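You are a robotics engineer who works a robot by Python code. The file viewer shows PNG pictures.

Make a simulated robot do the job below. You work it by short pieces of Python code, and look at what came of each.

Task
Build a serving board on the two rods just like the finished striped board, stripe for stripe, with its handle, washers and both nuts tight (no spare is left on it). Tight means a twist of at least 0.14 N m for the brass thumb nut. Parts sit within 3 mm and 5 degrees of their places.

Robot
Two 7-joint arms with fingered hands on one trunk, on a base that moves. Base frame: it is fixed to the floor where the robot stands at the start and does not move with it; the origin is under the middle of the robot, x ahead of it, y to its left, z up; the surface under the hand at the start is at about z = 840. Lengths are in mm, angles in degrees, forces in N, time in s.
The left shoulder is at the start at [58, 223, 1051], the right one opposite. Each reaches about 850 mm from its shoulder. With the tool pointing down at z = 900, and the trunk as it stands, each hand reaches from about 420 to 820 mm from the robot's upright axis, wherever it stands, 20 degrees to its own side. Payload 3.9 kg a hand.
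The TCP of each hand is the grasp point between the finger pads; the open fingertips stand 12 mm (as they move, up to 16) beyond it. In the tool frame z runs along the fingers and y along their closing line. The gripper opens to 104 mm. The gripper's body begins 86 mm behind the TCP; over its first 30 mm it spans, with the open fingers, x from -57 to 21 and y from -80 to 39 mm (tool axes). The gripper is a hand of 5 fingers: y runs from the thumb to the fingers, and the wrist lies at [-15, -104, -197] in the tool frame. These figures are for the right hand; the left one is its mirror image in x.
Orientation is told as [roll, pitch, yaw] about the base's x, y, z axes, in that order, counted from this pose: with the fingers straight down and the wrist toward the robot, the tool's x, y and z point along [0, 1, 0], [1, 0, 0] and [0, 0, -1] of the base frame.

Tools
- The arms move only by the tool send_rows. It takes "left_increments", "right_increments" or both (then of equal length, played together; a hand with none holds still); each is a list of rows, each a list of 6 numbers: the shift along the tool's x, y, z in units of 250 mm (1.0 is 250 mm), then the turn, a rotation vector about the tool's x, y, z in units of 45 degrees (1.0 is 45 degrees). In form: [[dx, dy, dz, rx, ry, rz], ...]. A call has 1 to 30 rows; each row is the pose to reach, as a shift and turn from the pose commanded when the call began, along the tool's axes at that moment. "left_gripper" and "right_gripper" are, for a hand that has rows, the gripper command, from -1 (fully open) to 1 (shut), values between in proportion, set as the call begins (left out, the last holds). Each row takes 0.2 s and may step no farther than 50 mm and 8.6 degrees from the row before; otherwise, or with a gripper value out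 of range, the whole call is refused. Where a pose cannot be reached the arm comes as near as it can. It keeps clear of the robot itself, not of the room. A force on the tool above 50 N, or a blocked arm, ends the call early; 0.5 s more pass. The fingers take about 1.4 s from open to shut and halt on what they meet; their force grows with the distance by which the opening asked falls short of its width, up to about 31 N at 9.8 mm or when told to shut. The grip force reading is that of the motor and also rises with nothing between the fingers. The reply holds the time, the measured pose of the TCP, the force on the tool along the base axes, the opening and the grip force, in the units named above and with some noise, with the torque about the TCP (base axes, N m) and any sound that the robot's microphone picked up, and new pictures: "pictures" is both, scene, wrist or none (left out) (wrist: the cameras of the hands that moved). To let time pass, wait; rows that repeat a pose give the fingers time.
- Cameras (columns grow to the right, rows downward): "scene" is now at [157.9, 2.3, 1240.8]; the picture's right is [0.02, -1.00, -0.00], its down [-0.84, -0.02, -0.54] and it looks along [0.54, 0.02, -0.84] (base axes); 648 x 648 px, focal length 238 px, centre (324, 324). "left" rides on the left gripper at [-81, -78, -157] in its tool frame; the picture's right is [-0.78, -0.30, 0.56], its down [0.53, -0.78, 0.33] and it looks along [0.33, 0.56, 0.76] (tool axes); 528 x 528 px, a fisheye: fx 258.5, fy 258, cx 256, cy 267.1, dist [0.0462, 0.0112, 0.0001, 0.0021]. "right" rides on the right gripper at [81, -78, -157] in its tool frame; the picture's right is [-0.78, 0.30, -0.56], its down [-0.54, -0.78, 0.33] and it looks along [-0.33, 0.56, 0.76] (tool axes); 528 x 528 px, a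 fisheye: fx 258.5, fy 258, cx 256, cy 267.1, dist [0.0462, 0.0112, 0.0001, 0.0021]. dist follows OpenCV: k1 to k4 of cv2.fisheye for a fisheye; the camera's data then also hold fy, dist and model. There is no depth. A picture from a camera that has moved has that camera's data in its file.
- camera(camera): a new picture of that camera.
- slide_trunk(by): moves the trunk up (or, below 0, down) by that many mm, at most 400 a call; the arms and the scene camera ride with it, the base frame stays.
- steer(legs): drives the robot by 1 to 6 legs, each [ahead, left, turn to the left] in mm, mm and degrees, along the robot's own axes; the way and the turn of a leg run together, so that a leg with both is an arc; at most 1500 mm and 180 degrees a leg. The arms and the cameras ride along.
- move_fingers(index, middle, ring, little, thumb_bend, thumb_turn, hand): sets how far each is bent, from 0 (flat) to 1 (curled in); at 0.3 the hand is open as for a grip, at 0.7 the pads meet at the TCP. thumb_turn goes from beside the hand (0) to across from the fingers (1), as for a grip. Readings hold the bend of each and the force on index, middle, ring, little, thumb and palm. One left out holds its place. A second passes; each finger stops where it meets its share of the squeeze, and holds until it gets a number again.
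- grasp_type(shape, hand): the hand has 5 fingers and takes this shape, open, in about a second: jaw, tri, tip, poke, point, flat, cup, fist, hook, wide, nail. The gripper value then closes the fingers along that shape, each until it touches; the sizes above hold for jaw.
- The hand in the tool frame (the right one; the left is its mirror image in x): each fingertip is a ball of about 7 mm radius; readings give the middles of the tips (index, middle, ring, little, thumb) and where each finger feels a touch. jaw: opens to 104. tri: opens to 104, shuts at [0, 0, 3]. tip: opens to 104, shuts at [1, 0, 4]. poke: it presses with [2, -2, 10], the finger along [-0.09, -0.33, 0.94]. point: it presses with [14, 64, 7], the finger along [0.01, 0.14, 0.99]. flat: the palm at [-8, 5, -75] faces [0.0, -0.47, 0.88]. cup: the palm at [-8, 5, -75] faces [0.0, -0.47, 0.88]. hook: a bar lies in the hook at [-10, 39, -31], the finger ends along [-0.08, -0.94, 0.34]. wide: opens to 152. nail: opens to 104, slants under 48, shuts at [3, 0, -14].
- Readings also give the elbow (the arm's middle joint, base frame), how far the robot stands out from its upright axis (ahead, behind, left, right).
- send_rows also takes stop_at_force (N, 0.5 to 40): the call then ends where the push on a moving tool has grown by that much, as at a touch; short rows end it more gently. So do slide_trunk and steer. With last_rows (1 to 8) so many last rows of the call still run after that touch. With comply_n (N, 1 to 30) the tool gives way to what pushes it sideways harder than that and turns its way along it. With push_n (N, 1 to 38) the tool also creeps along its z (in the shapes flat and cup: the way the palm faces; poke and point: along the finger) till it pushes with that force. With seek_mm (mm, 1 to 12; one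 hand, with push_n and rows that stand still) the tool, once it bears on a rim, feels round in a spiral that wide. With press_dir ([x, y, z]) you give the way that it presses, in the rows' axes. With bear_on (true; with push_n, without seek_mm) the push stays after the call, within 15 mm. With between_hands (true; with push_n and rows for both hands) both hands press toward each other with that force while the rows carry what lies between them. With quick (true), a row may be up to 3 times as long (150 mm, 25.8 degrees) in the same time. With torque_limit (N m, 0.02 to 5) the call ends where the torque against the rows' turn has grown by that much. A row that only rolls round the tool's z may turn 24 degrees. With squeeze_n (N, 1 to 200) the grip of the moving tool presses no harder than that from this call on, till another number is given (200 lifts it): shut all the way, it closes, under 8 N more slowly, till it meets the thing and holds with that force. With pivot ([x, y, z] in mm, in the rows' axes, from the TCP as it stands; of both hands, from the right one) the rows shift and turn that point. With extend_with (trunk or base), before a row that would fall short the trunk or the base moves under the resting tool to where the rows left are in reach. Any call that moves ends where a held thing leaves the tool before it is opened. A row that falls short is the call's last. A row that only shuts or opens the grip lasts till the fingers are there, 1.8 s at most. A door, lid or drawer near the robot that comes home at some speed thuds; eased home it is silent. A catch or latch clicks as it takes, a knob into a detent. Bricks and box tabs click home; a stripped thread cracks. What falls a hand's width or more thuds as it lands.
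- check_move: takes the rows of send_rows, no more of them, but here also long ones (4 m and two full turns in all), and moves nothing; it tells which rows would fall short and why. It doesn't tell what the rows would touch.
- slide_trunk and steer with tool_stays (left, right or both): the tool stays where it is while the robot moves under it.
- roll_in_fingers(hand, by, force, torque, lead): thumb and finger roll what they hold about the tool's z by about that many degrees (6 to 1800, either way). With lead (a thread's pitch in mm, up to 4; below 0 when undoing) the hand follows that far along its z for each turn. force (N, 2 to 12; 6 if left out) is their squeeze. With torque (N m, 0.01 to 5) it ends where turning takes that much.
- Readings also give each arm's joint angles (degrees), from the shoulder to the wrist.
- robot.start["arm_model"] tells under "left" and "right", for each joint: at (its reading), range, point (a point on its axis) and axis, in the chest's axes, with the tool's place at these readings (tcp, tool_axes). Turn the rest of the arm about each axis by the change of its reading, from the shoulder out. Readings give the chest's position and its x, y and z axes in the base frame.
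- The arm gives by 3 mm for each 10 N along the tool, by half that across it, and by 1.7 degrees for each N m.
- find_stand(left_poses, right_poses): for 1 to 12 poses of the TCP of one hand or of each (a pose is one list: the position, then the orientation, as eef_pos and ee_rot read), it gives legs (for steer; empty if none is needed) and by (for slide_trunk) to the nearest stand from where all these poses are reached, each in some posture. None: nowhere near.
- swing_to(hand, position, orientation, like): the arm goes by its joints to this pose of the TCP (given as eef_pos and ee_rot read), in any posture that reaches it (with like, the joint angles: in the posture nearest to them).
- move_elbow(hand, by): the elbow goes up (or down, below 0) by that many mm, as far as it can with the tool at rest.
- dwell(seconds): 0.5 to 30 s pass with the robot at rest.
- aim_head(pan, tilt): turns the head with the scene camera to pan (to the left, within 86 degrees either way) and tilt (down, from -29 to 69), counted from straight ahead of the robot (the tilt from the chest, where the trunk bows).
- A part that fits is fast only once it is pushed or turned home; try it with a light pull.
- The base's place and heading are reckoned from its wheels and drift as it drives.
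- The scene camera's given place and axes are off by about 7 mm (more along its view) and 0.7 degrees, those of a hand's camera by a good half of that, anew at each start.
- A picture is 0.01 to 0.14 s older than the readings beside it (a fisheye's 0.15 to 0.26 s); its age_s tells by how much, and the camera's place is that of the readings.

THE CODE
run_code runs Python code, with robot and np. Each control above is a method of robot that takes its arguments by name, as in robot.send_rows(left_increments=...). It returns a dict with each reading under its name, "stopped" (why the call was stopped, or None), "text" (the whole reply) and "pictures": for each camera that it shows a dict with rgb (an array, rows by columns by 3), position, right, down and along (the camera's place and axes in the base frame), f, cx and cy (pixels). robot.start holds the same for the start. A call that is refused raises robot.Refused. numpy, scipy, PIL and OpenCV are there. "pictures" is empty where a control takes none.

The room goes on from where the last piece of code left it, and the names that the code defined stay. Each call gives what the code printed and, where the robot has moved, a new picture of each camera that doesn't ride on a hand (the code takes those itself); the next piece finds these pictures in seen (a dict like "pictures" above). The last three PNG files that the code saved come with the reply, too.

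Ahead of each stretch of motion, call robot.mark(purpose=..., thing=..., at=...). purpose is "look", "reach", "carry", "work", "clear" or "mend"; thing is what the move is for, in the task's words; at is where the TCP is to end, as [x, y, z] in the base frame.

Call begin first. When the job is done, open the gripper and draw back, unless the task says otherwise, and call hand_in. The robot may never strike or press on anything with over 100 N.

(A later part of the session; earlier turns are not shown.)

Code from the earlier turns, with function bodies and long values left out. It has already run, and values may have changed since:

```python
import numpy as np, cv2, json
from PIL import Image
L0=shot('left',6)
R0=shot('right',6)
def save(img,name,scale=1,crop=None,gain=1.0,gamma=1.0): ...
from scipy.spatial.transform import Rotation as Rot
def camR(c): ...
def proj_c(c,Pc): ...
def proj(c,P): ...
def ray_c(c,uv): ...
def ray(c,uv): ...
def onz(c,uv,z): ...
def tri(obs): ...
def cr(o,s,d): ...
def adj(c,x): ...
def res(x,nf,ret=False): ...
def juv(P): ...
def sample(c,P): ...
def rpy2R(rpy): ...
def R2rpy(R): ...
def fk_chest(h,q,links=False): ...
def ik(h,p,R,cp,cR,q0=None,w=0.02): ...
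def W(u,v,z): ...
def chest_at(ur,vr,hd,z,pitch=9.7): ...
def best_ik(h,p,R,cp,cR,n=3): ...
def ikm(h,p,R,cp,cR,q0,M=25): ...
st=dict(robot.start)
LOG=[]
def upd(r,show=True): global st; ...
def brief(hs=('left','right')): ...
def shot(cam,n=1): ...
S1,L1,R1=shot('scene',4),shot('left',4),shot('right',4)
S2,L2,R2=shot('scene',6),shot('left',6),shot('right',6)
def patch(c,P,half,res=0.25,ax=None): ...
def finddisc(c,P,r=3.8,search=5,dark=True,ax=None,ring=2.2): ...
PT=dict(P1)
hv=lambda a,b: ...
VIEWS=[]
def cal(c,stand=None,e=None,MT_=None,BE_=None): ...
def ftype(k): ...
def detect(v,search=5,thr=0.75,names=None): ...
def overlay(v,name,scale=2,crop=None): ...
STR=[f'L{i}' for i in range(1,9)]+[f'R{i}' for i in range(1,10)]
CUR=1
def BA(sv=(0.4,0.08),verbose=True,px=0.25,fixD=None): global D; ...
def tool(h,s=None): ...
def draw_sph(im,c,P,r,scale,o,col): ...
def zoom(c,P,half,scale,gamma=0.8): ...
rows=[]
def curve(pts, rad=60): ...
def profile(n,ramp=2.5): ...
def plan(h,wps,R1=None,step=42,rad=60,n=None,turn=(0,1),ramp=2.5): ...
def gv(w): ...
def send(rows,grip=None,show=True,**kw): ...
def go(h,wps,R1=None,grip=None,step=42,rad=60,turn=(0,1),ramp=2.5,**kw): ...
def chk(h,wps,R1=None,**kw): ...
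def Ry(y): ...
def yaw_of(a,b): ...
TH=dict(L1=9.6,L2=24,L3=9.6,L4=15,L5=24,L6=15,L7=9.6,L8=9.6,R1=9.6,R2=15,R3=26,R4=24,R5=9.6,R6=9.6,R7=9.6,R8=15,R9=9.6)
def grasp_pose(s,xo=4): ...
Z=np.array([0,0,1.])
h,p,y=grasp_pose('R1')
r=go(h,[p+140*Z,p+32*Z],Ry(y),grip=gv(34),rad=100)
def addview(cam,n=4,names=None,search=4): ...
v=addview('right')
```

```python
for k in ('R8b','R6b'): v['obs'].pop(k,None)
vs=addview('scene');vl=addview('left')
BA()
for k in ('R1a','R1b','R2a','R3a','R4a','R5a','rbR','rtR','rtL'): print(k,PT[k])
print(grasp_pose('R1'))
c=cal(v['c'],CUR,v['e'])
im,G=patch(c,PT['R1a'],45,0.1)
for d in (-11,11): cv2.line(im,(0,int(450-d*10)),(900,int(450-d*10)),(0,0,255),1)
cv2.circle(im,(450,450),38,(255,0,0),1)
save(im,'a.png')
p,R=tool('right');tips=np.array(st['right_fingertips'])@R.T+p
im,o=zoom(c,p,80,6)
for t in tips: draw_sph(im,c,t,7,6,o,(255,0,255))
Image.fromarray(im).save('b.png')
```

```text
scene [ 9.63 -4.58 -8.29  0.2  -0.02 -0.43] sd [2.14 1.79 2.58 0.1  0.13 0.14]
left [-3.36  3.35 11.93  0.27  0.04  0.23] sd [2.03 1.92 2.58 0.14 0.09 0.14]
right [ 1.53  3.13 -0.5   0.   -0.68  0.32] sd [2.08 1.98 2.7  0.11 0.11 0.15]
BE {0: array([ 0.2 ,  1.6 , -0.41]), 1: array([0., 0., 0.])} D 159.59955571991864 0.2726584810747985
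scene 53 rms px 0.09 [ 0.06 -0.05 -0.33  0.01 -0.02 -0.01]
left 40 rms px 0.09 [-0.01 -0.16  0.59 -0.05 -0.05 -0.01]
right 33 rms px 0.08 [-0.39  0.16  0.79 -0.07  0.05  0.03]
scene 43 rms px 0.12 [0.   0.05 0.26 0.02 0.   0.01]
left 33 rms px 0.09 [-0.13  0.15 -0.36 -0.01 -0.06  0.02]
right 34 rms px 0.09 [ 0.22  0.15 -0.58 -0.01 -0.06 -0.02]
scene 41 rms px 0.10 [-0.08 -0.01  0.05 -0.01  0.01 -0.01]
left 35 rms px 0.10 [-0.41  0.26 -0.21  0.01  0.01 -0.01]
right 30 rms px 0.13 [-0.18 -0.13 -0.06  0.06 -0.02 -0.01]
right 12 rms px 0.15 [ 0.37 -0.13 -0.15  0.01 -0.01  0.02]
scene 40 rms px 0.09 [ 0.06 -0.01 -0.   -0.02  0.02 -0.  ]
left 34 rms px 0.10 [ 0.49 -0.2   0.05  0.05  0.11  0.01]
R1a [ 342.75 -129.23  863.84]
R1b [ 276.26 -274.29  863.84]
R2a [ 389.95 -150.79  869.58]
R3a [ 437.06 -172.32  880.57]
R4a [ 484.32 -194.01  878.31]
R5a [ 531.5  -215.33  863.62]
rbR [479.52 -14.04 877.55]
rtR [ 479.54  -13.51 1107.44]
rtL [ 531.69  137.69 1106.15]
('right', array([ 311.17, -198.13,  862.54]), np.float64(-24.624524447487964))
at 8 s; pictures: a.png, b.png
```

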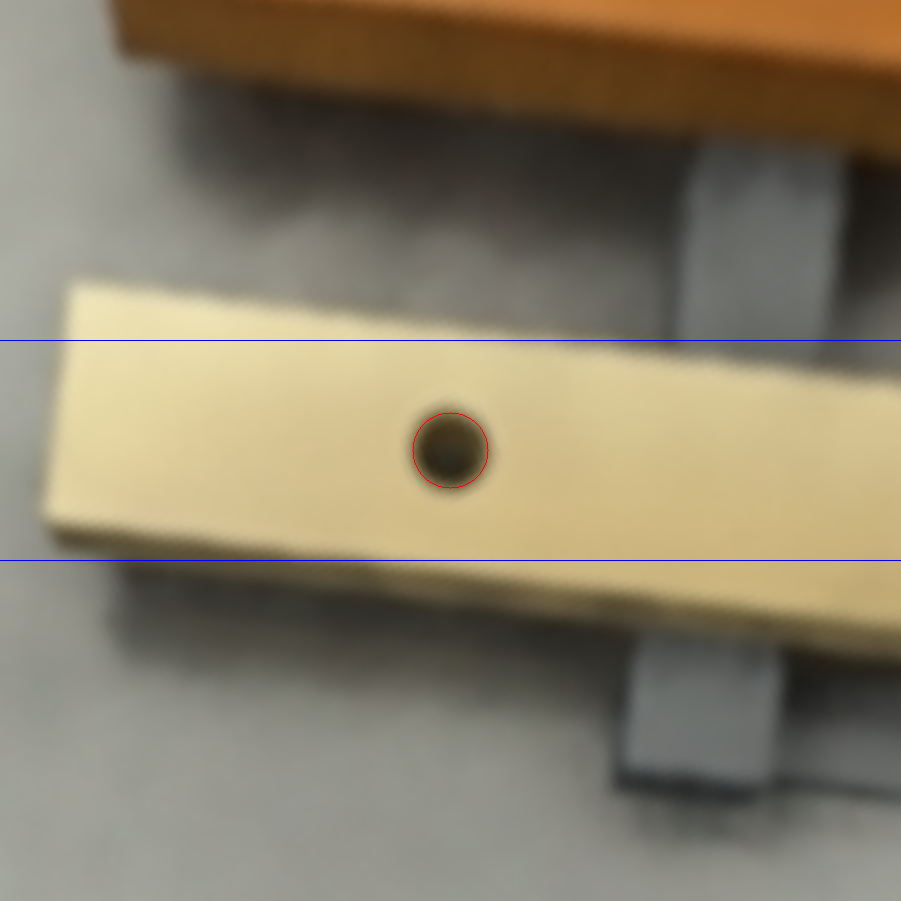

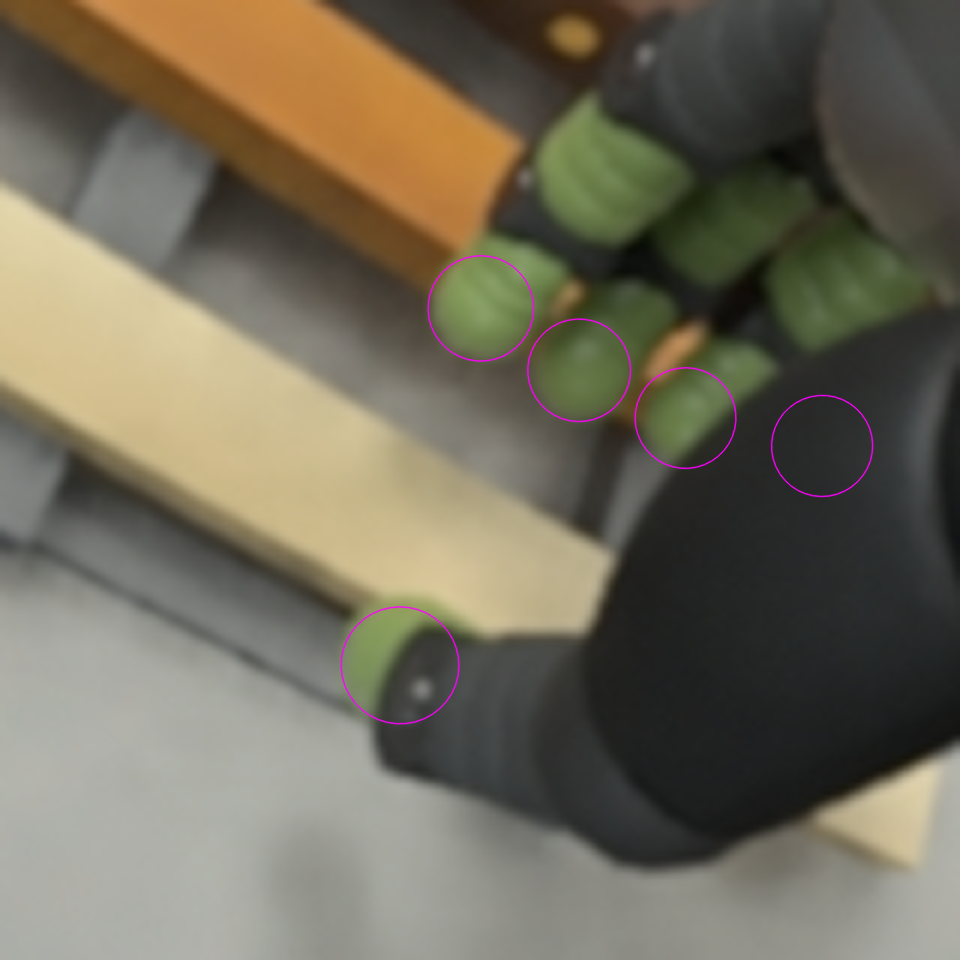

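```python
h,p,y=grasp_pose('R1')
r=go(h,[p+15*Z,p],Ry(y),step=12,rad=10,stop_at_force=4)
Vpre=shot('right',4);Tpre=tool('right')
if not r['stopped']:
    r=send({h:[[0]*6]},{h:1})
    print(r['text'])
Vg=shot('right',4);Tg=tool('right')
save(np.hstack([Vpre['rgb'][150:450,50:400],Vg['rgb'][150:450,50:400]]),'a.png',2.5)
```

```text
t 10.4 stopped: stopped in row 4 (right hand): the force on the tool changed by as much as was asked; the commanded pose now lies on the row's line, as far along as the tool got chest [20.8, 214.1, 1205.1]
  right [311.7, -197.3, 867.3] [0.2, 0.0, -24.6] F [-0.2, 1.0, 1.7] T [-0.05, -0.02, 0.0] w 34.7 g 0.0 q [52.1, 76.3, -78.4, 130.1, -151.4, 62.5, -103.5]
  >> ["right joints allow a turn about the tool's z of: [310.0, -40.0]", "stopped in row 4 (right hand): the force on the tool changed by as much as was asked; the commanded pose now lies on the row's line, as far along as the tool got"]
at 10 s; pictures: scene, a.png
```

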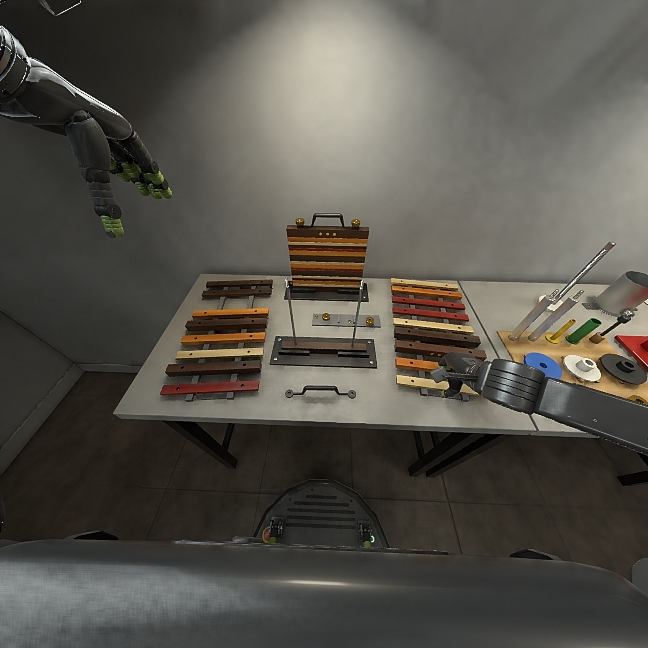

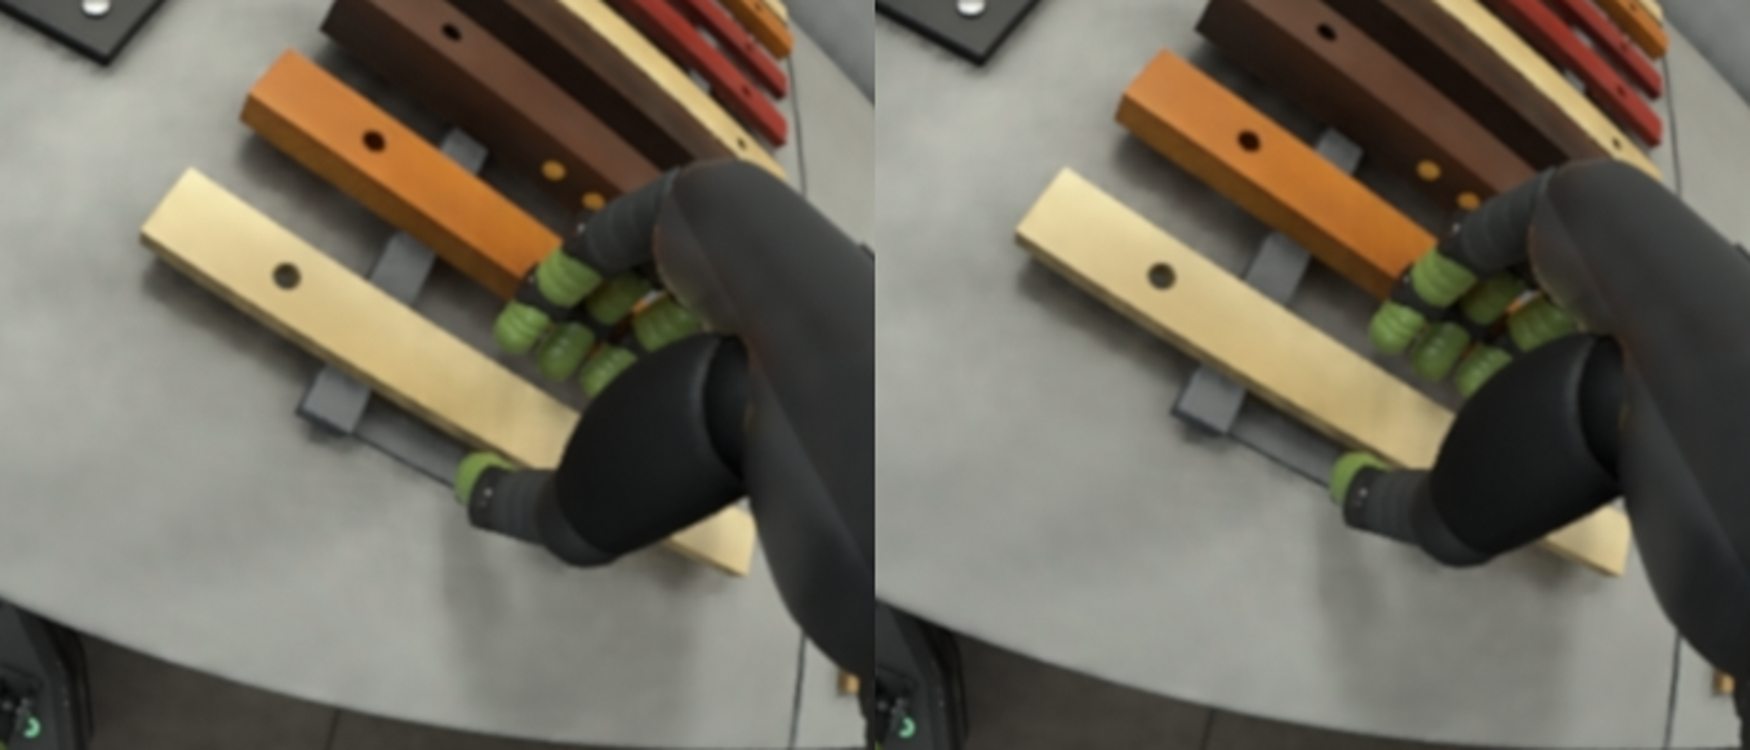

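```python
print(r['text'])
v=dict(c=Vpre,stand=CUR,obs={},e=np.zeros(6));detect(v,4,0.8,[k for k in PT if k[-1]!='b'])
c=cal(Vpre,CUR)
for k,uv in v['obs'].items(): print(k,onz(c,uv,PT[k][2])-PT[k])
p,R=tool('right');tips=np.array(st['right_fingertips'])@R.T+p;print(tips)
im,o=zoom(c,p+R[:,1]*20,60,9)
for t in tips: draw_sph(im,c,t,7,9,o,(255,0,255))
Image.fromarray(im).save('b.png')
cl=cal(shot('left',4),CUR);im,o=zoom(cl,p,50,9);Image.fromarray(im).save('a.png')
cs=cal(shot('scene',4),CUR);im,o=zoom(cs,p,50,9);Image.fromarray(im).save('c.png')
```

```text
time: 10.4
left_eef_pos: [503.7, 321.0, 1278.4]
left_ee_rot: [0.0, -0.2, -17.5]
left_wrist_force: [-0.3, -0.5, -0.3]
left_torque: [-0.04, 0.0, 0.01]
left_gripper_width: 103.5
left_gripper_force: 0.2
left_shape: jaw
left_bend: [0.3, 0.3, 0.3, 0.3, 0.3, 0.97]
left_finger forces: [0.1, 0.1, 0.0, 0.1, 0.0, 0.1]
left_fingertips: [[-5.8, 57.4, 3.1], [11.2, 59.0, 3.8], [28.6, 60.3, 0.2], [42.5, 56.1, -18.6], [-0.3, -59.5, 1.7]]
left_joint angles: [103.1, 50.9, -48.5, 110.4, 81.7, -115.0, 51.9]
left_elbow: [401.5, 580.8, 1264.3]
right_eef_pos: [311.7, -197.3, 867.3]
right_ee_rot: [0.2, 0.0, -24.6]
right_wrist_force: [-0.2, 1.0, 1.7]
right_torque: [-0.05, -0.02, 0.0]
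right_gripper_width: 34.7
right_gripper_force: 0.0
right_shape: jaw
right_bend: [0.57, 0.57, 0.57, 0.57, 0.57, 1.0]
right_finger forces: [0.1, 1.0, 0.0, 0.0, 0.0, 0.1]
right_fingertips: [[6.2, 24.0, 4.1], [-10.5, 23.8, 3.5], [-26.8, 24.2, -0.3], [-42.4, 25.1, -11.7], [0.4, -25.2, 3.1]]
right_touch: [-, [-10.8, 40.3, 1.0], -, -, -]
right_joint angles: [52.1, 76.3, -78.4, 130.1, -151.4, 62.5, -103.5]
right_elbow: [-27.5, -332.7, 1146.5]
right joints allow a turn about the tool's z of: [310.0, -40.0]
trunk travel left (down, up): [-320.0, 71.0]
robot x, y, heading: [43.1, 207.3, -17.8]
stands out: [480.0, 355.0, 547.0, 606.0]
chest position: [20.8, 214.1, 1205.1]
chest axes: [[0.953, -0.3024, -0.0201], [0.3024, 0.9532, 0.0003], [0.0191, -0.0064, 0.9998]]
head pan, tilt: [1.4, 47.4]
stopped in row 4 (right hand): the force on the tool changed by as much as was asked; the commanded pose now lies on the row's line, as far along as the tool got
R1a [-0.4  -1.11  0.  ]
R2a [ 0.1  -1.25  0.  ]
R3a [ 0.58 -1.45  0.  ]
R4a [ 1.18 -1.6   0.  ]
R5a [ 0.88 -1.65  0.  ]
R6a [ 1.23 -1.82  0.  ]
R7a [ 1.37 -1.95  0.  ]
sFR [ 0.66 -0.73  0.  ]
sNR [ 0.2  -0.54  0.  ]
nL [1.19 0.33 0.  ]
mNR [ 2.27 -1.59  0.  ]
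[[ 336.11 -201.64  863.22]
 [ 328.97 -216.74  863.76]
 [ 322.55 -231.74  867.51]
 [ 316.85 -246.34  878.85]
 [ 288.96 -186.44  864.2 ]]
at 10 s; pictures: b.png, a.png, c.png
```

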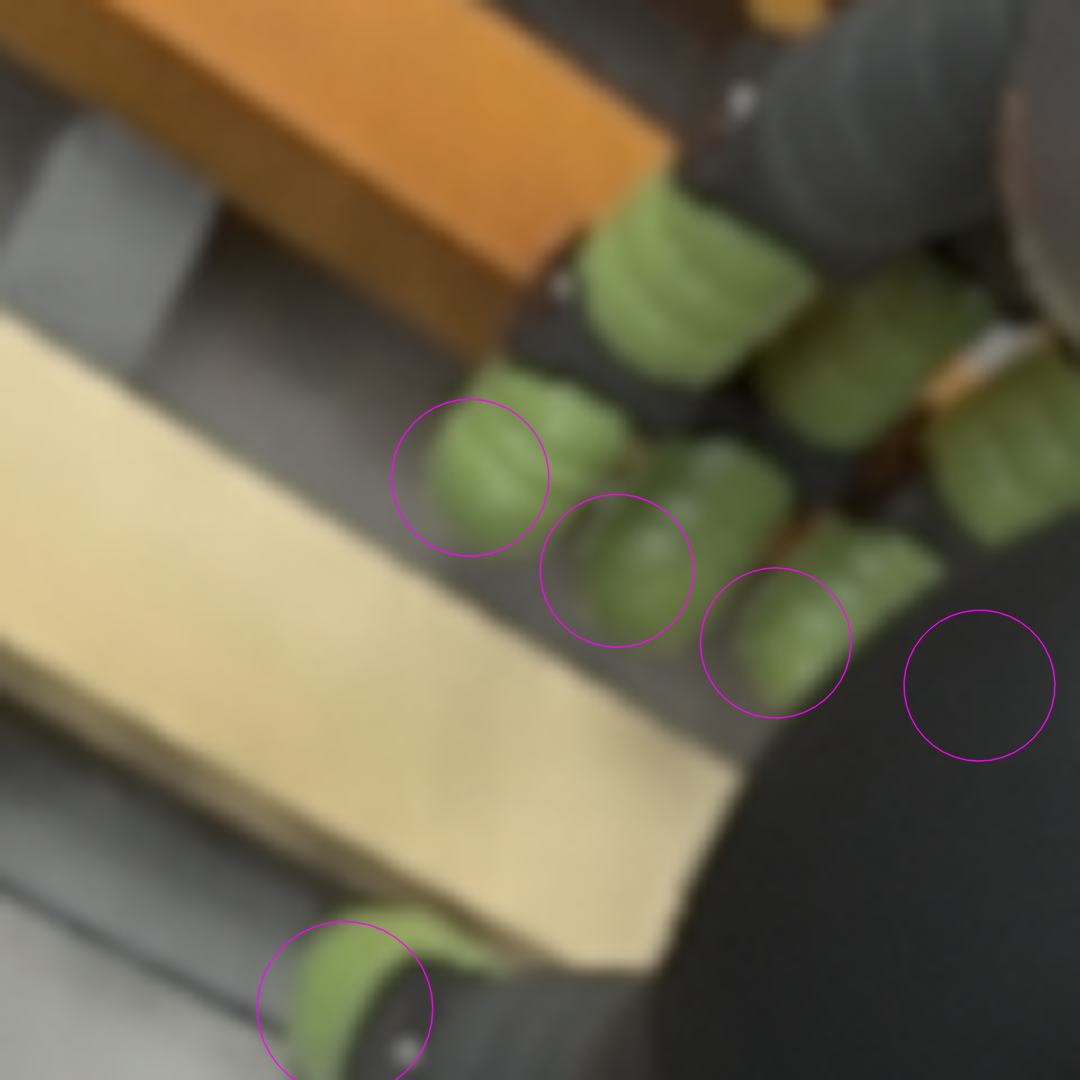

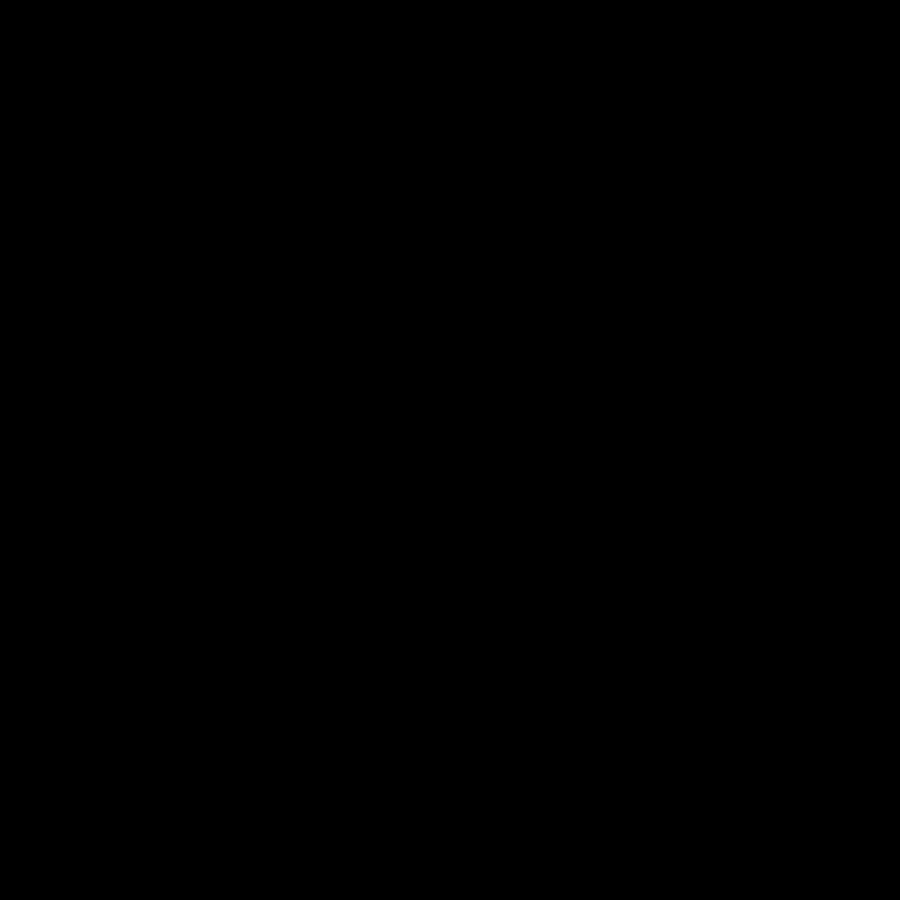

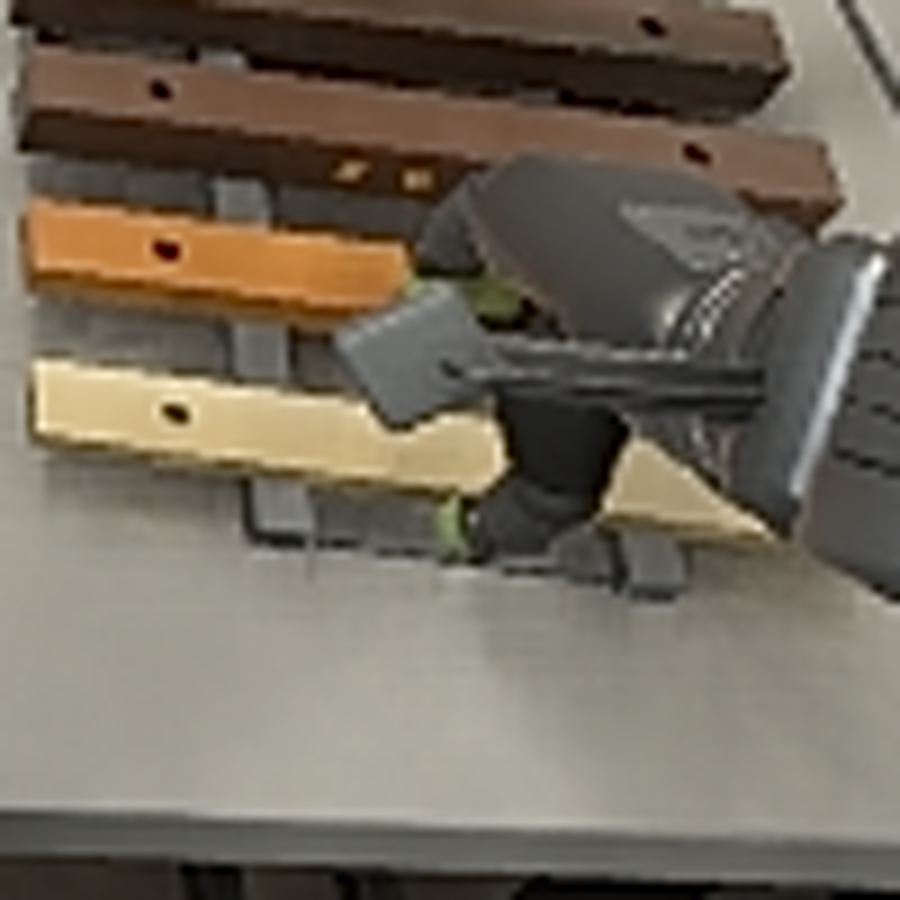

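```python
def rel(c,s,h):
    p,R=tool(h,s);return R.T@(c['position']-p),(R.T@camR(c)).round(4)
print(rel(L0,robot.start,'left'));print(rel(R0,robot.start,'right'))
print(rel(VIEWS[9]['c'],LOG[-2],'right')[0],VIEWS[9]['c']['position'],VIEWS[9]['c']['sd'])
print(rel(Vpre,LOG[-1],'right')[0],Vpre['position'],Vpre['sd'],Vg['position'])
q=robot.camera(camera='right');print(q['text'],q['taken'])
print(rel(R2,LOG[1],'right')[0],rel(L2,LOG[1],'left')[0],rel(R1,LOG[0],'right')[0],rel(L1,LOG[0],'left')[0],rel(VIEWS[11]['c'],LOG[2],'left')[0])
```

```text
(array([ -81. ,  -77.9, -158.3]), array([[-0.78,  0.53,  0.33],
       [-0.3 , -0.78,  0.56],
       [ 0.56,  0.33,  0.76]]))
(array([  80.72,  -76.08, -158.61]), array([[-0.78, -0.53, -0.33],
       [ 0.3 , -0.78,  0.56],
       [-0.55,  0.33,  0.76]]))
[  82.15  -76.84 -157.87] [ 271.8  -91.2 1053. ] [0. 0. 0.]
[  80.93  -76.94 -160.12] [ 275.2  -92.2 1027.7] [0. 0. 0.] [ 275.2  -92.2 1027.7]
taken 
[  80.36  -76.96 -157.21] [ -81.72  -77.39 -156.57] [  80.25  -76.5  -157.08] [ -81.17  -76.77 -157.73] [ -80.64  -77.3  -157.57]
at 10 s; pictures: none, as the robot has not moved
```

```python
CP={'right':np.array([81,-78,-157.]),'left':np.array([-81,-78,-157.])}
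CRt={h:np.mean([rel(c,s,h)[1] for c,s in prs],0) for h,prs in (('left',[(L0,robot.start),(L1,LOG[0]),(L2,LOG[1])]),('right',[(R0,robot.start),(R1,LOG[0]),(R2,LOG[1])]))}
def from_tool(c,s):
    h=c['cam'];p,R=tool(h,s);c2=dict(c);c2['given']=c.get('given',{k:c[k] for k in('position','right','down','along')})
    c2['position']=p+R@CP[h];c2['right'],c2['down'],c2['along']=(R@CRt[h]).T;c2['tool']=(p,R);return c2
for i,s in ((1,robot.start),(2,robot.start),(4,LOG[0]),(5,LOG[0]),(7,LOG[1]),(8,LOG[1]),(9,LOG[2]),(11,LOG[2])):
    c=VIEWS[i]['c'];c2=from_tool(c,s);print(i,np.degrees(Rot.from_matrix(camR(c).T@camR(c2)).as_rotvec()),c2['position']-c['position']);VIEWS[i]['c']=c2
v['c']=from_tool(Vpre,LOG[3]);VIEWS.append(v)
BA()
for k in ('R1a','R1b','R2a','R3a','R4a','R5a','rbR','rtR','rtL'): print(k,PT[k])
```

```text
1 [0.01 0.04 0.07] [-0.1  0.  -1.3]
2 [-0.09  0.06  0.01] [-1.93  0.27 -1.61]
4 [-0.03 -0.01 -0.02] [-1.23  0.16 -0.74]
5 [-0.05 -0.05 -0.09] [-1.5   0.75 -0.08]
7 [ 0.02 -0.02 -0.05] [-0.37  0.87  0.43]
8 [ 0.14 -0.01  0.08] [-0.8   0.92 -0.21]
9 [ 0.07 -0.1  -0.02] [-1.54 -0.56 -0.86]
11 [-0.01  0.13 -0.02] [-0.77 -0.13 -0.57]
scene [ 9.73 -3.45 -9.36  0.21 -0.05 -0.53] sd [2.13 1.79 2.57 0.09 0.13 0.14]
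left [-3.95  3.95 11.26  0.25 -0.02  0.12] sd [2.02 1.9  2.57 0.14 0.09 0.13]
right [ 2.55  2.04 -0.45  0.04 -0.64  0.21] sd [2.06 1.97 2.69 0.11 0.11 0.14]
BE {0: array([ 0.54,  1.25, -0.38]), 1: array([0., 0., 0.])} D 160.12161150373927 0.2415243600072217
scene 53 rms px 0.09 [ 0.03  0.   -0.01 -0.01 -0.01  0.  ]
left 40 rms px 0.09 [-0.21  0.02  0.15 -0.06 -0.03 -0.07]
right 33 rms px 0.08 [-0.07 -0.14  0.38  0.05  0.01  0.05]
scene 43 rms px 0.12 [0.01 0.06 0.03 0.02 0.   0.02]
left 33 rms px 0.09 [-0.18  0.02 -0.37  0.05 -0.03  0.03]
right 34 rms px 0.10 [ 0.3   0.15 -0.36  0.02 -0.02  0.08]
scene 41 rms px 0.10 [-0.07 -0.04  0.    0.01 -0.   -0.02]
left 35 rms px 0.09 [ 0.19  0.18  0.18 -0.03  0.07  0.02]
right 30 rms px 0.13 [-0.23  0.23  0.   -0.06 -0.03 -0.08]
right 12 rms px 0.12 [-0.05 -0.06 -0.12 -0.03 -0.04  0.05]
scene 40 rms px 0.09 [ 0.07 -0.04 -0.05 -0.    0.01 -0.01]
left 34 rms px 0.10 [ 0.13 -0.14  0.11  0.05 -0.01  0.02]
right 11 rms px 0.10 [ 0.08 -0.15  0.08  0.02  0.04 -0.09]
R1a [ 342.6  -129.93  862.52]
R1b [ 276.2  -275.59  862.53]
R2a [ 390.01 -151.44  868.35]
R3a [ 437.31 -172.95  879.41]
R4a [ 484.76 -194.57  877.23]
R5a [ 532.19 -215.96  862.33]
rbR [479.66 -14.08 876.25]
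rtR [ 479.62  -13.38 1106.89]
rtL [ 531.47  138.35 1105.59]
at 10 s; pictures: none, as the robot has not moved
```

```python
c=cal(VIEWS[-1]['c'],CUR,VIEWS[-1]['e']);p,R=c['tool']
ims=[]
for x in (6,14):
    ys=np.arange(-80,80,.2);zs=np.arange(-110,30,.2)
    G=p+R[:,0]*x+ys[None,:,None]*R[:,1]+zs[:,None,None]*R[:,2]
    im=np.clip(sample(c,G)/255,0,1)**0.6*255;im=im.astype(np.uint8).copy()
    for yv in range(-80,80,10): cv2.line(im,(int((yv+80)*5),0),(int((yv+80)*5),700),(90,90,255) if yv else (255,0,0),1)
    for zv in range(-110,30,10): cv2.line(im,(0,int((zv+110)*5)),(800,int((zv+110)*5)),(90,90,255) if zv else (255,0,0),1)
    ims.append(im)
Image.fromarray(np.hstack(ims)).save('a.png')
save(S2['rgb'],'b.png',5,(420,0,600,240),gamma=0.6)
```

```text
at 10 s; pictures: a.png, b.png
```

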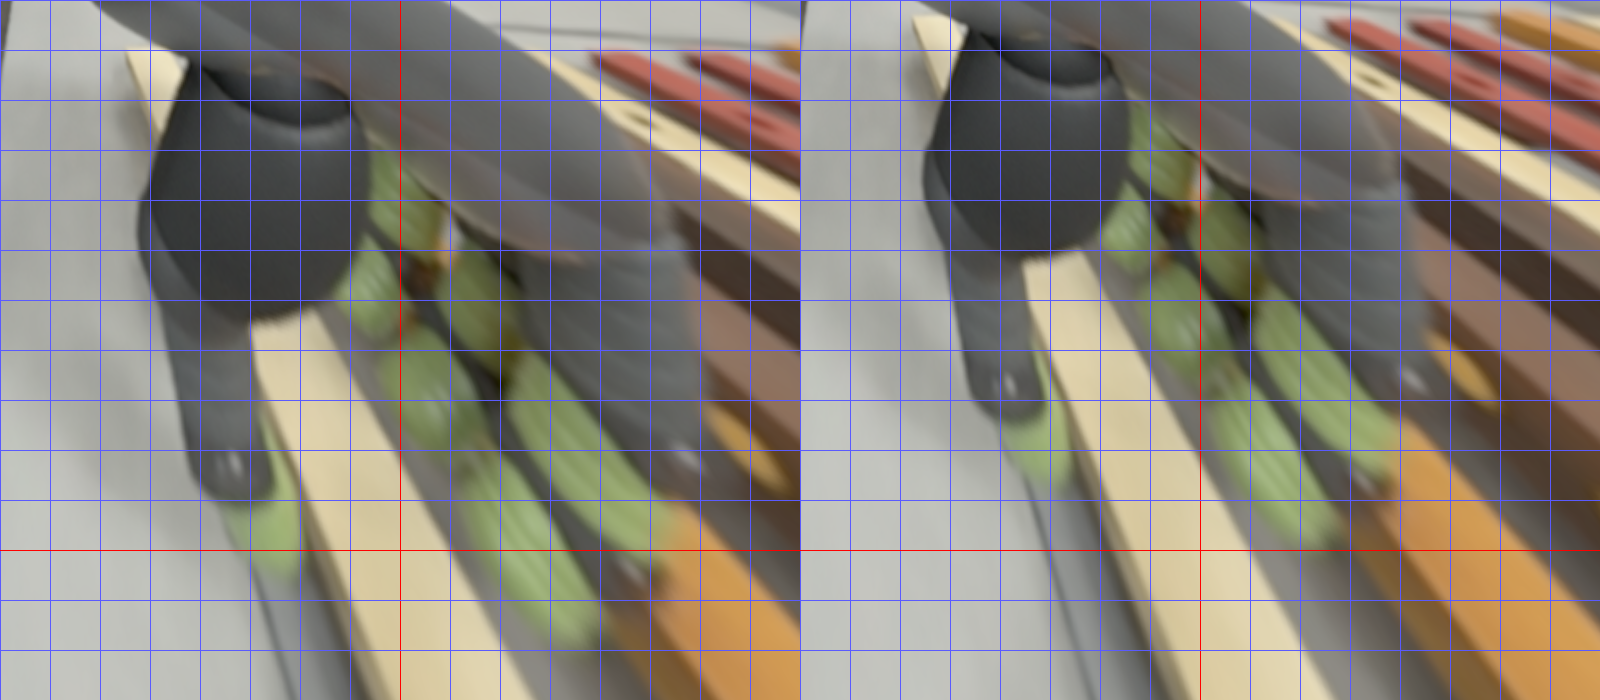

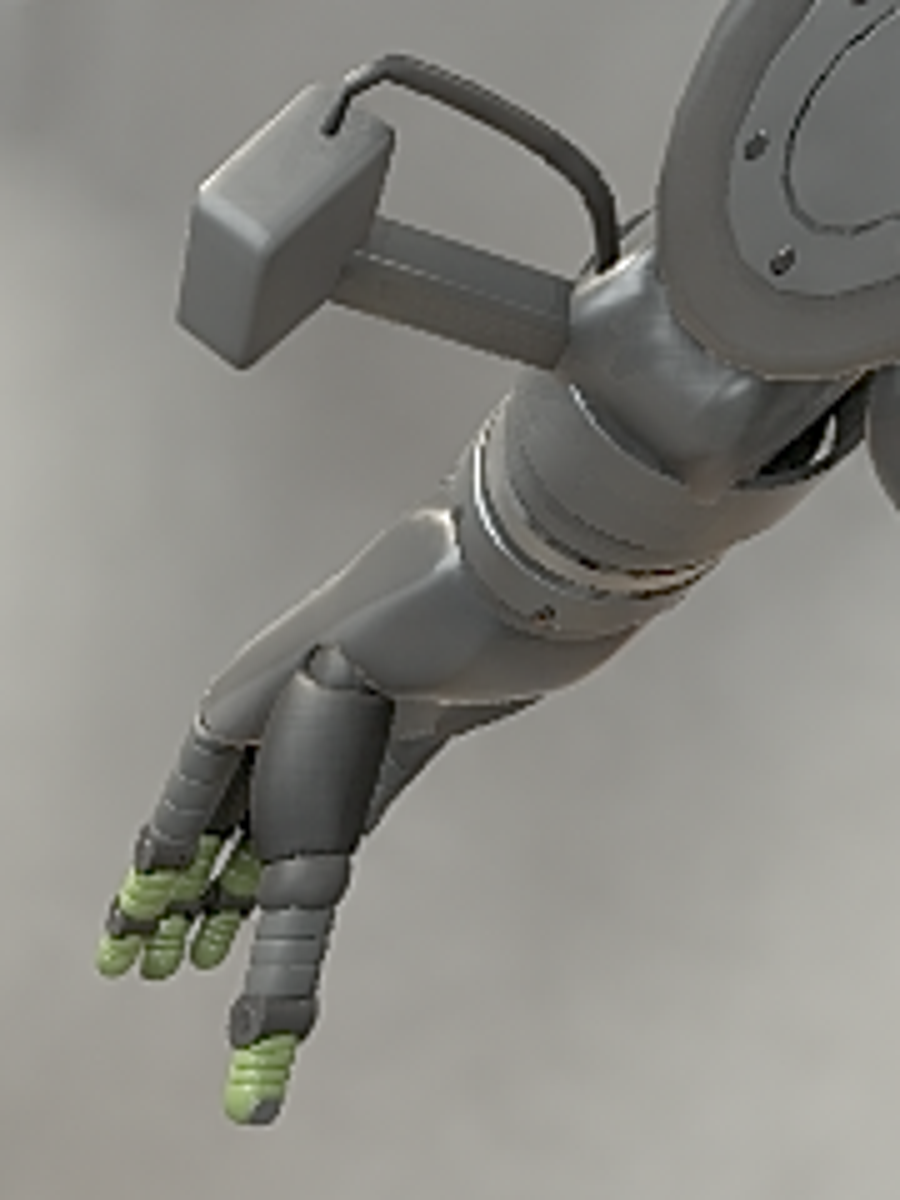

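```python
p,R=tool('right')
tg=p+14*Z-17*R[:,1]
robot.mark(purpose='mend',thing='cream strip (stripe 1)',at=tg.tolist())
go('right',[p+10*Z-3*R[:,1],tg],Ry(-24.5),step=14,rad=8,ramp=1.5)
def fing(h,f,t,show=True,**kw):
    a=dict(index=f,middle=f,ring=f,little=f,thumb_bend=t);a.update(kw)
    r=upd(robot.move_fingers(hand=h,**a),False)
    if show: brief([h]);finfo(h)
    return r
def finfo(h): print('  bend',st[h+'_bend'],'ff',st[h+'_finger forces'],'\n  tips',st[h+'_fingertips'],'\n  touch',st.get(h+'_touch'),st[h+'_shape'])
fing('right',0.45,0.73)
def hshot(h,n=4):
    c=shot(h,n);return from_tool(c,st)
def side(c,name,xs=(6,13)):
    p,R=c['tool'];ims=[];sg=1 if c['cam']=='right' else -1
    for x in xs:
        ys=np.arange(-60,100,.2);zs=np.arange(-110,30,.2)
        G=p+R[:,0]*x*sg+ys[None,:,None]*R[:,1]+zs[:,None,None]*R[:,2]
        im=np.clip(sample(c,G)/255,0,1)**0.6*255;im=im.astype(np.uint8).copy()
        for yv in range(-60,100,10): cv2.line(im,(int((yv+60)*5),0),(int((yv+60)*5),700),(90,90,255) if yv else (255,0,0),1)
        for zv in range(-110,30,10): cv2.line(im,(0,int((zv+110)*5)),(800,int((zv+110)*5)),(90,90,255) if zv else (255,0,0),1)
        ims.append(im)
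    Image.fromarray(np.hstack(ims)).save(name)
c0=hshot('right');c=cal(c0,CUR);side(c,'a.png');print(c0['position']-c0['given']['position'])
save(c['rgb'],'b.png',3,(50,150,400,450))
```

```text
t 11.3 stopped: None chest [20.7, 214.1, 1205.1]
  right [296.3, -190.3, 882.5] [0.2, 0.1, -24.6] F [0.0, 0.2, -0.5] T [0.03, -0.01, -0.02] w 34.7 g 0.1 q [52.2, 79.0, -77.8, 134.5, -150.8, 64.2, -102.6]
  >> ["right joints allow a turn about the tool's z of: [310.0, -40.0]"]
t 12.5 stopped: None chest [20.8, 214.1, 1205.1]
  right [296.6, -190.2, 882.5] [0.1, 0.2, -24.6] F [1.3, -0.3, -0.6] T [0.03, -0.02, 0.01] w 27.2 g 0.0 q [52.2, 79.0, -77.8, 134.4, -150.7, 64.2, -102.7]
  bend [0.45, 0.45, 0.45, 0.45, 0.73, 1.0] ff [0.0, 0.0, 0.0, 0.0, 0.0, 0.0] 
  tips [[5.9, 39.1, 3.5], [-12.0, 38.6, 3.6], [-26.7, 40.2, 0.6], [-42.1, 42.0, -12.5], [2.1, -2.8, 1.2]] 
  touch None fingers
[0.28 0.64 0.71]
at 12 s; pictures: scene, a.png, b.png
```

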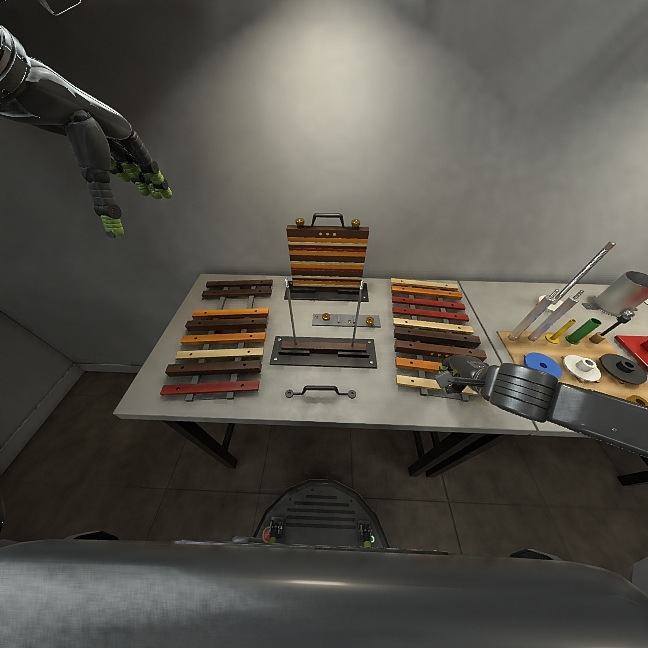

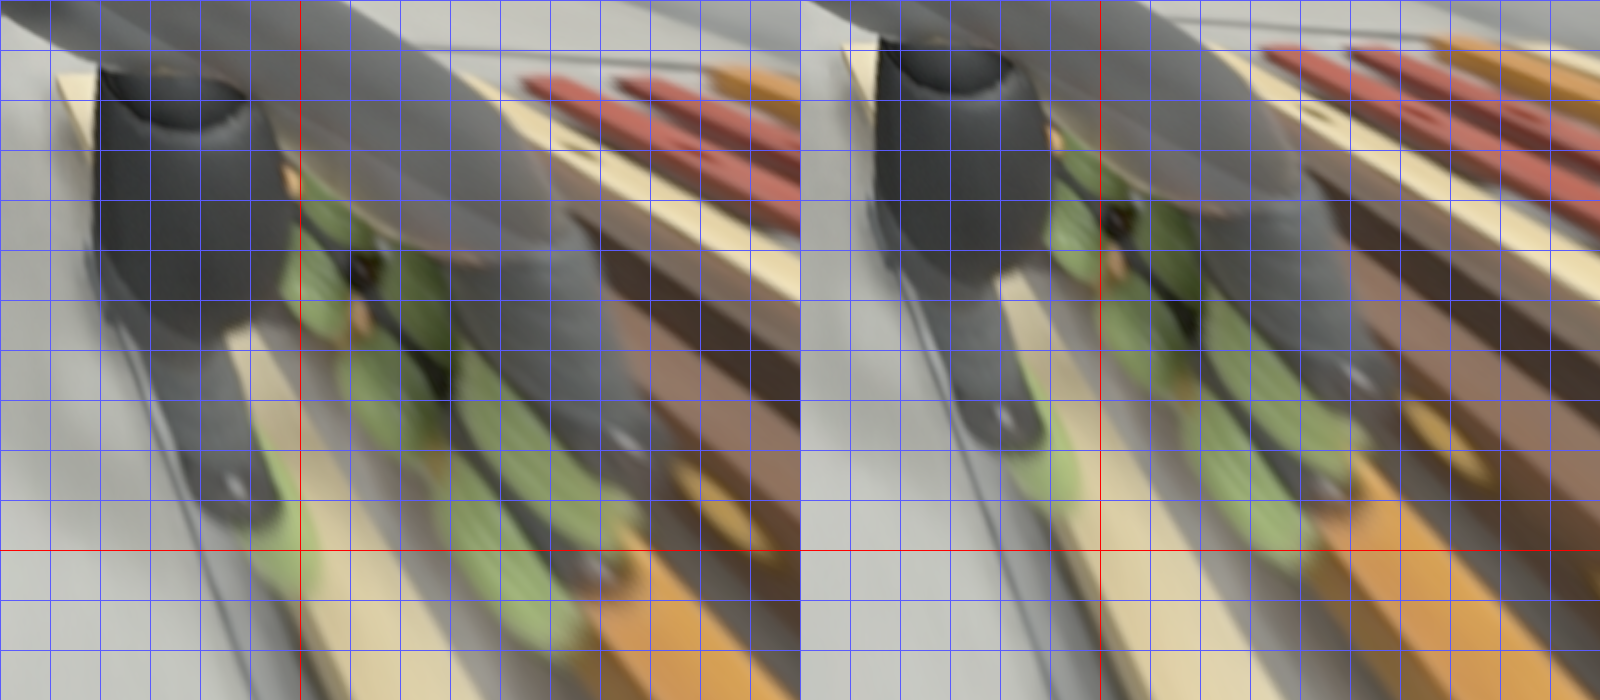

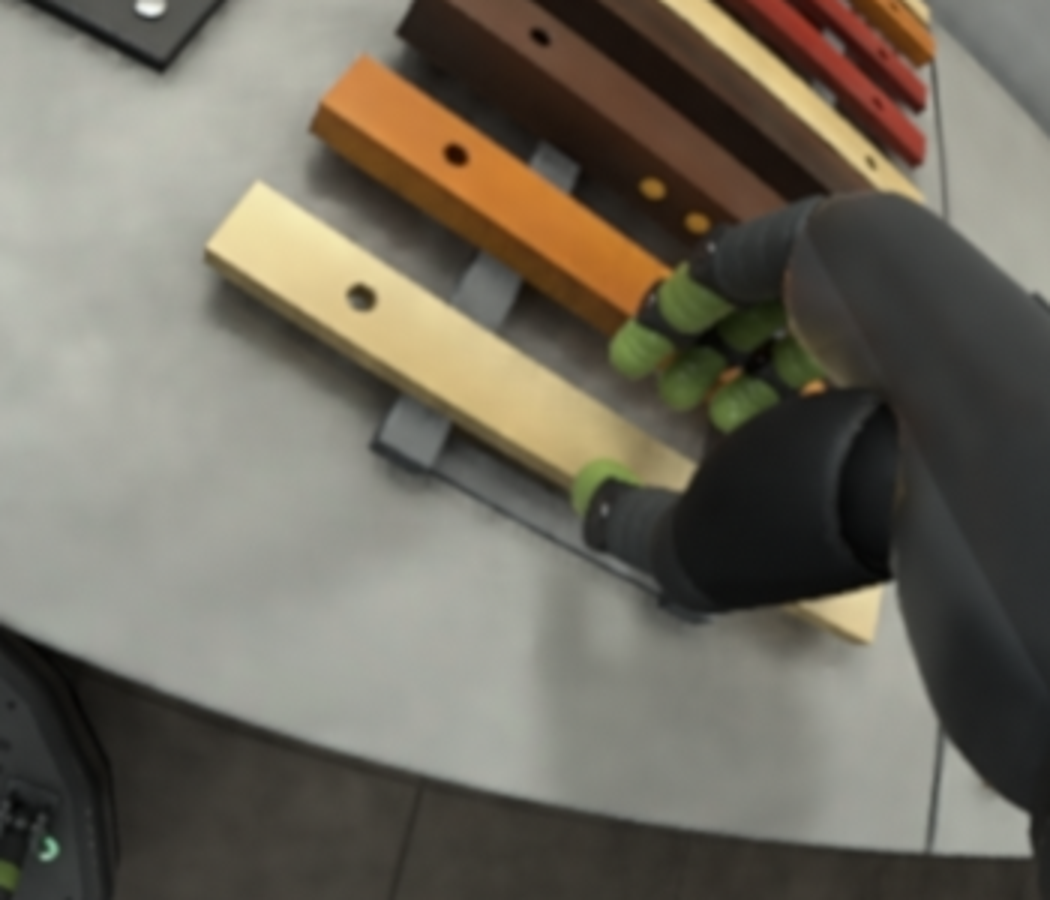

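```python
DZ=-1.5
def Rg(y,pitch): return rpy2R([0,pitch,y])
def gpose(s,g,pitch,depth=4.5):
    a,b=PT[s+'a'],PT[s+'b'];c=(a+b)/2;y=yaw_of(a,b);R=Rg(y,pitch)
    c=c+[0,0,DZ-depth];return c-R@np.array(g,float),R
p,R=gpose('R1',(-4,18,2.3),-5);print(p,R2rpy(R))
robot.mark(purpose='reach',thing='cream strip (stripe 1)',at=p.tolist())
r=go('right',[p+15*Z,p],R,step=8,rad=6,turn=(0,.45),ramp=1.5,stop_at_force=4);finfo('right')
c0=hshot('right');save(c0['rgb'],'b.png',3,(50,150,400,450))
```

```text
[ 294.56 -191.6   857.25] [  0.    -5.   -24.51]
t 15.1 stopped: None chest [20.1, 213.2, 1205.8]
  right [294.2, -191.4, 856.6] [-0.3, -5.1, -24.3] F [0.0, -0.5, -0.1] T [0.0, -0.03, 0.0] w 27.2 g 0.0 q [5.0, 71.6, -33.9, 134.0, -163.7, 64.6, -109.4]
  >> ["right joints allow a turn about the tool's z of: [0.0, -40.0]"]
  bend [0.45, 0.45, 0.45, 0.45, 0.73, 1.0] ff [0.0, 0.0, 0.0, 0.1, 0.0, 0.0] 
  tips [[5.9, 39.1, 3.5], [-12.0, 38.6, 3.6], [-26.7, 40.2, 0.6], [-42.1, 42.0, -12.5], [2.1, -2.8, 1.2]] 
  touch None fingers
at 15 s; pictures: scene, b.png
```

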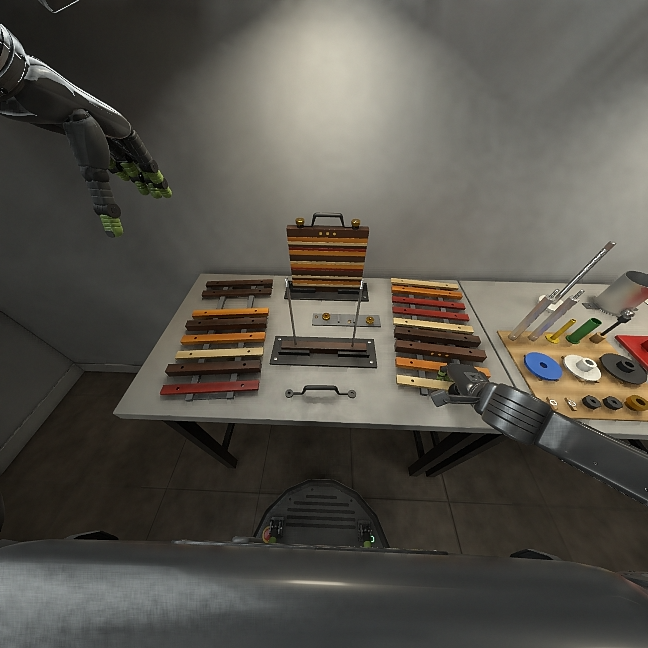

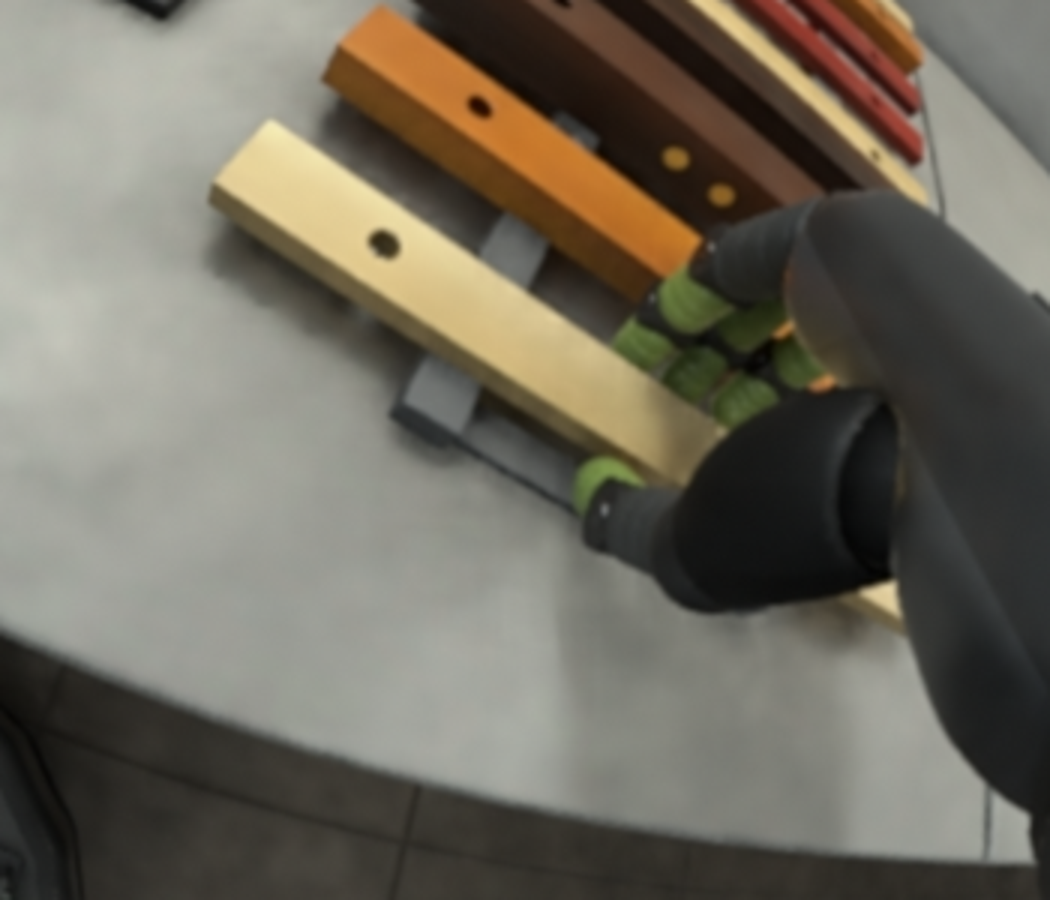

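```python
def addv(c,names=None,search=3,thr=0.8):
    v=dict(c=c,stand=CUR,obs={},e=np.zeros(6));detect(v,search,thr,names);VIEWS.append(v);return v
v=addv(c0,[k for k in PT if k[-1]!='b']);c=cal(c0,CUR)
for k,uv in v['obs'].items(): print(k,onz(c,uv,PT[k][2])-PT[k])
r=fing('right',0.58,0.82,little=0.45)
c1=hshot('right');save(c1['rgb'],'b.png',3,(50,150,400,450))
```

```text
R1a [0.67 1.28 0.  ]
R2a [0.73 1.27 0.  ]
R3a [0.76 1.26 0.  ]
R4a [1.1 1.  0. ]
R5a [1.19 1.34 0.  ]
R6a [1.07 1.35 0.  ]
sFR [0.24 1.14 0.  ]
sNR [0.29 1.05 0.  ]
t 16.1 stopped: None chest [20.0, 213.3, 1205.8]
  right [294.2, -191.3, 856.9] [-0.2, -5.1, -24.3] F [-0.5, -0.6, 1.2] T [-0.02, -0.04, -0.02] w 19.1 g 22.2 q [4.9, 71.7, -33.9, 134.1, -163.7, 64.5, -109.3]
  bend [0.47, 0.53, 0.61, 0.45, 0.76, 0.97] ff [12.5, 5.4, 4.7, 0.0, 22.5, 0.1] 
  tips [[5.4, 35.6, 5.5], [-12.5, 27.3, 5.0], [-27.3, 19.5, -0.8], [-42.1, 42.0, -12.5], [10.9, 3.2, -1.9]] 
  touch [[7.1, 33.3, 2.3], [-10.3, 24.1, 3.7], [-24.9, 16.4, -2.7], None, [9.1, 7.2, -0.9]] fingers
at 16 s; pictures: scene, b.png
```

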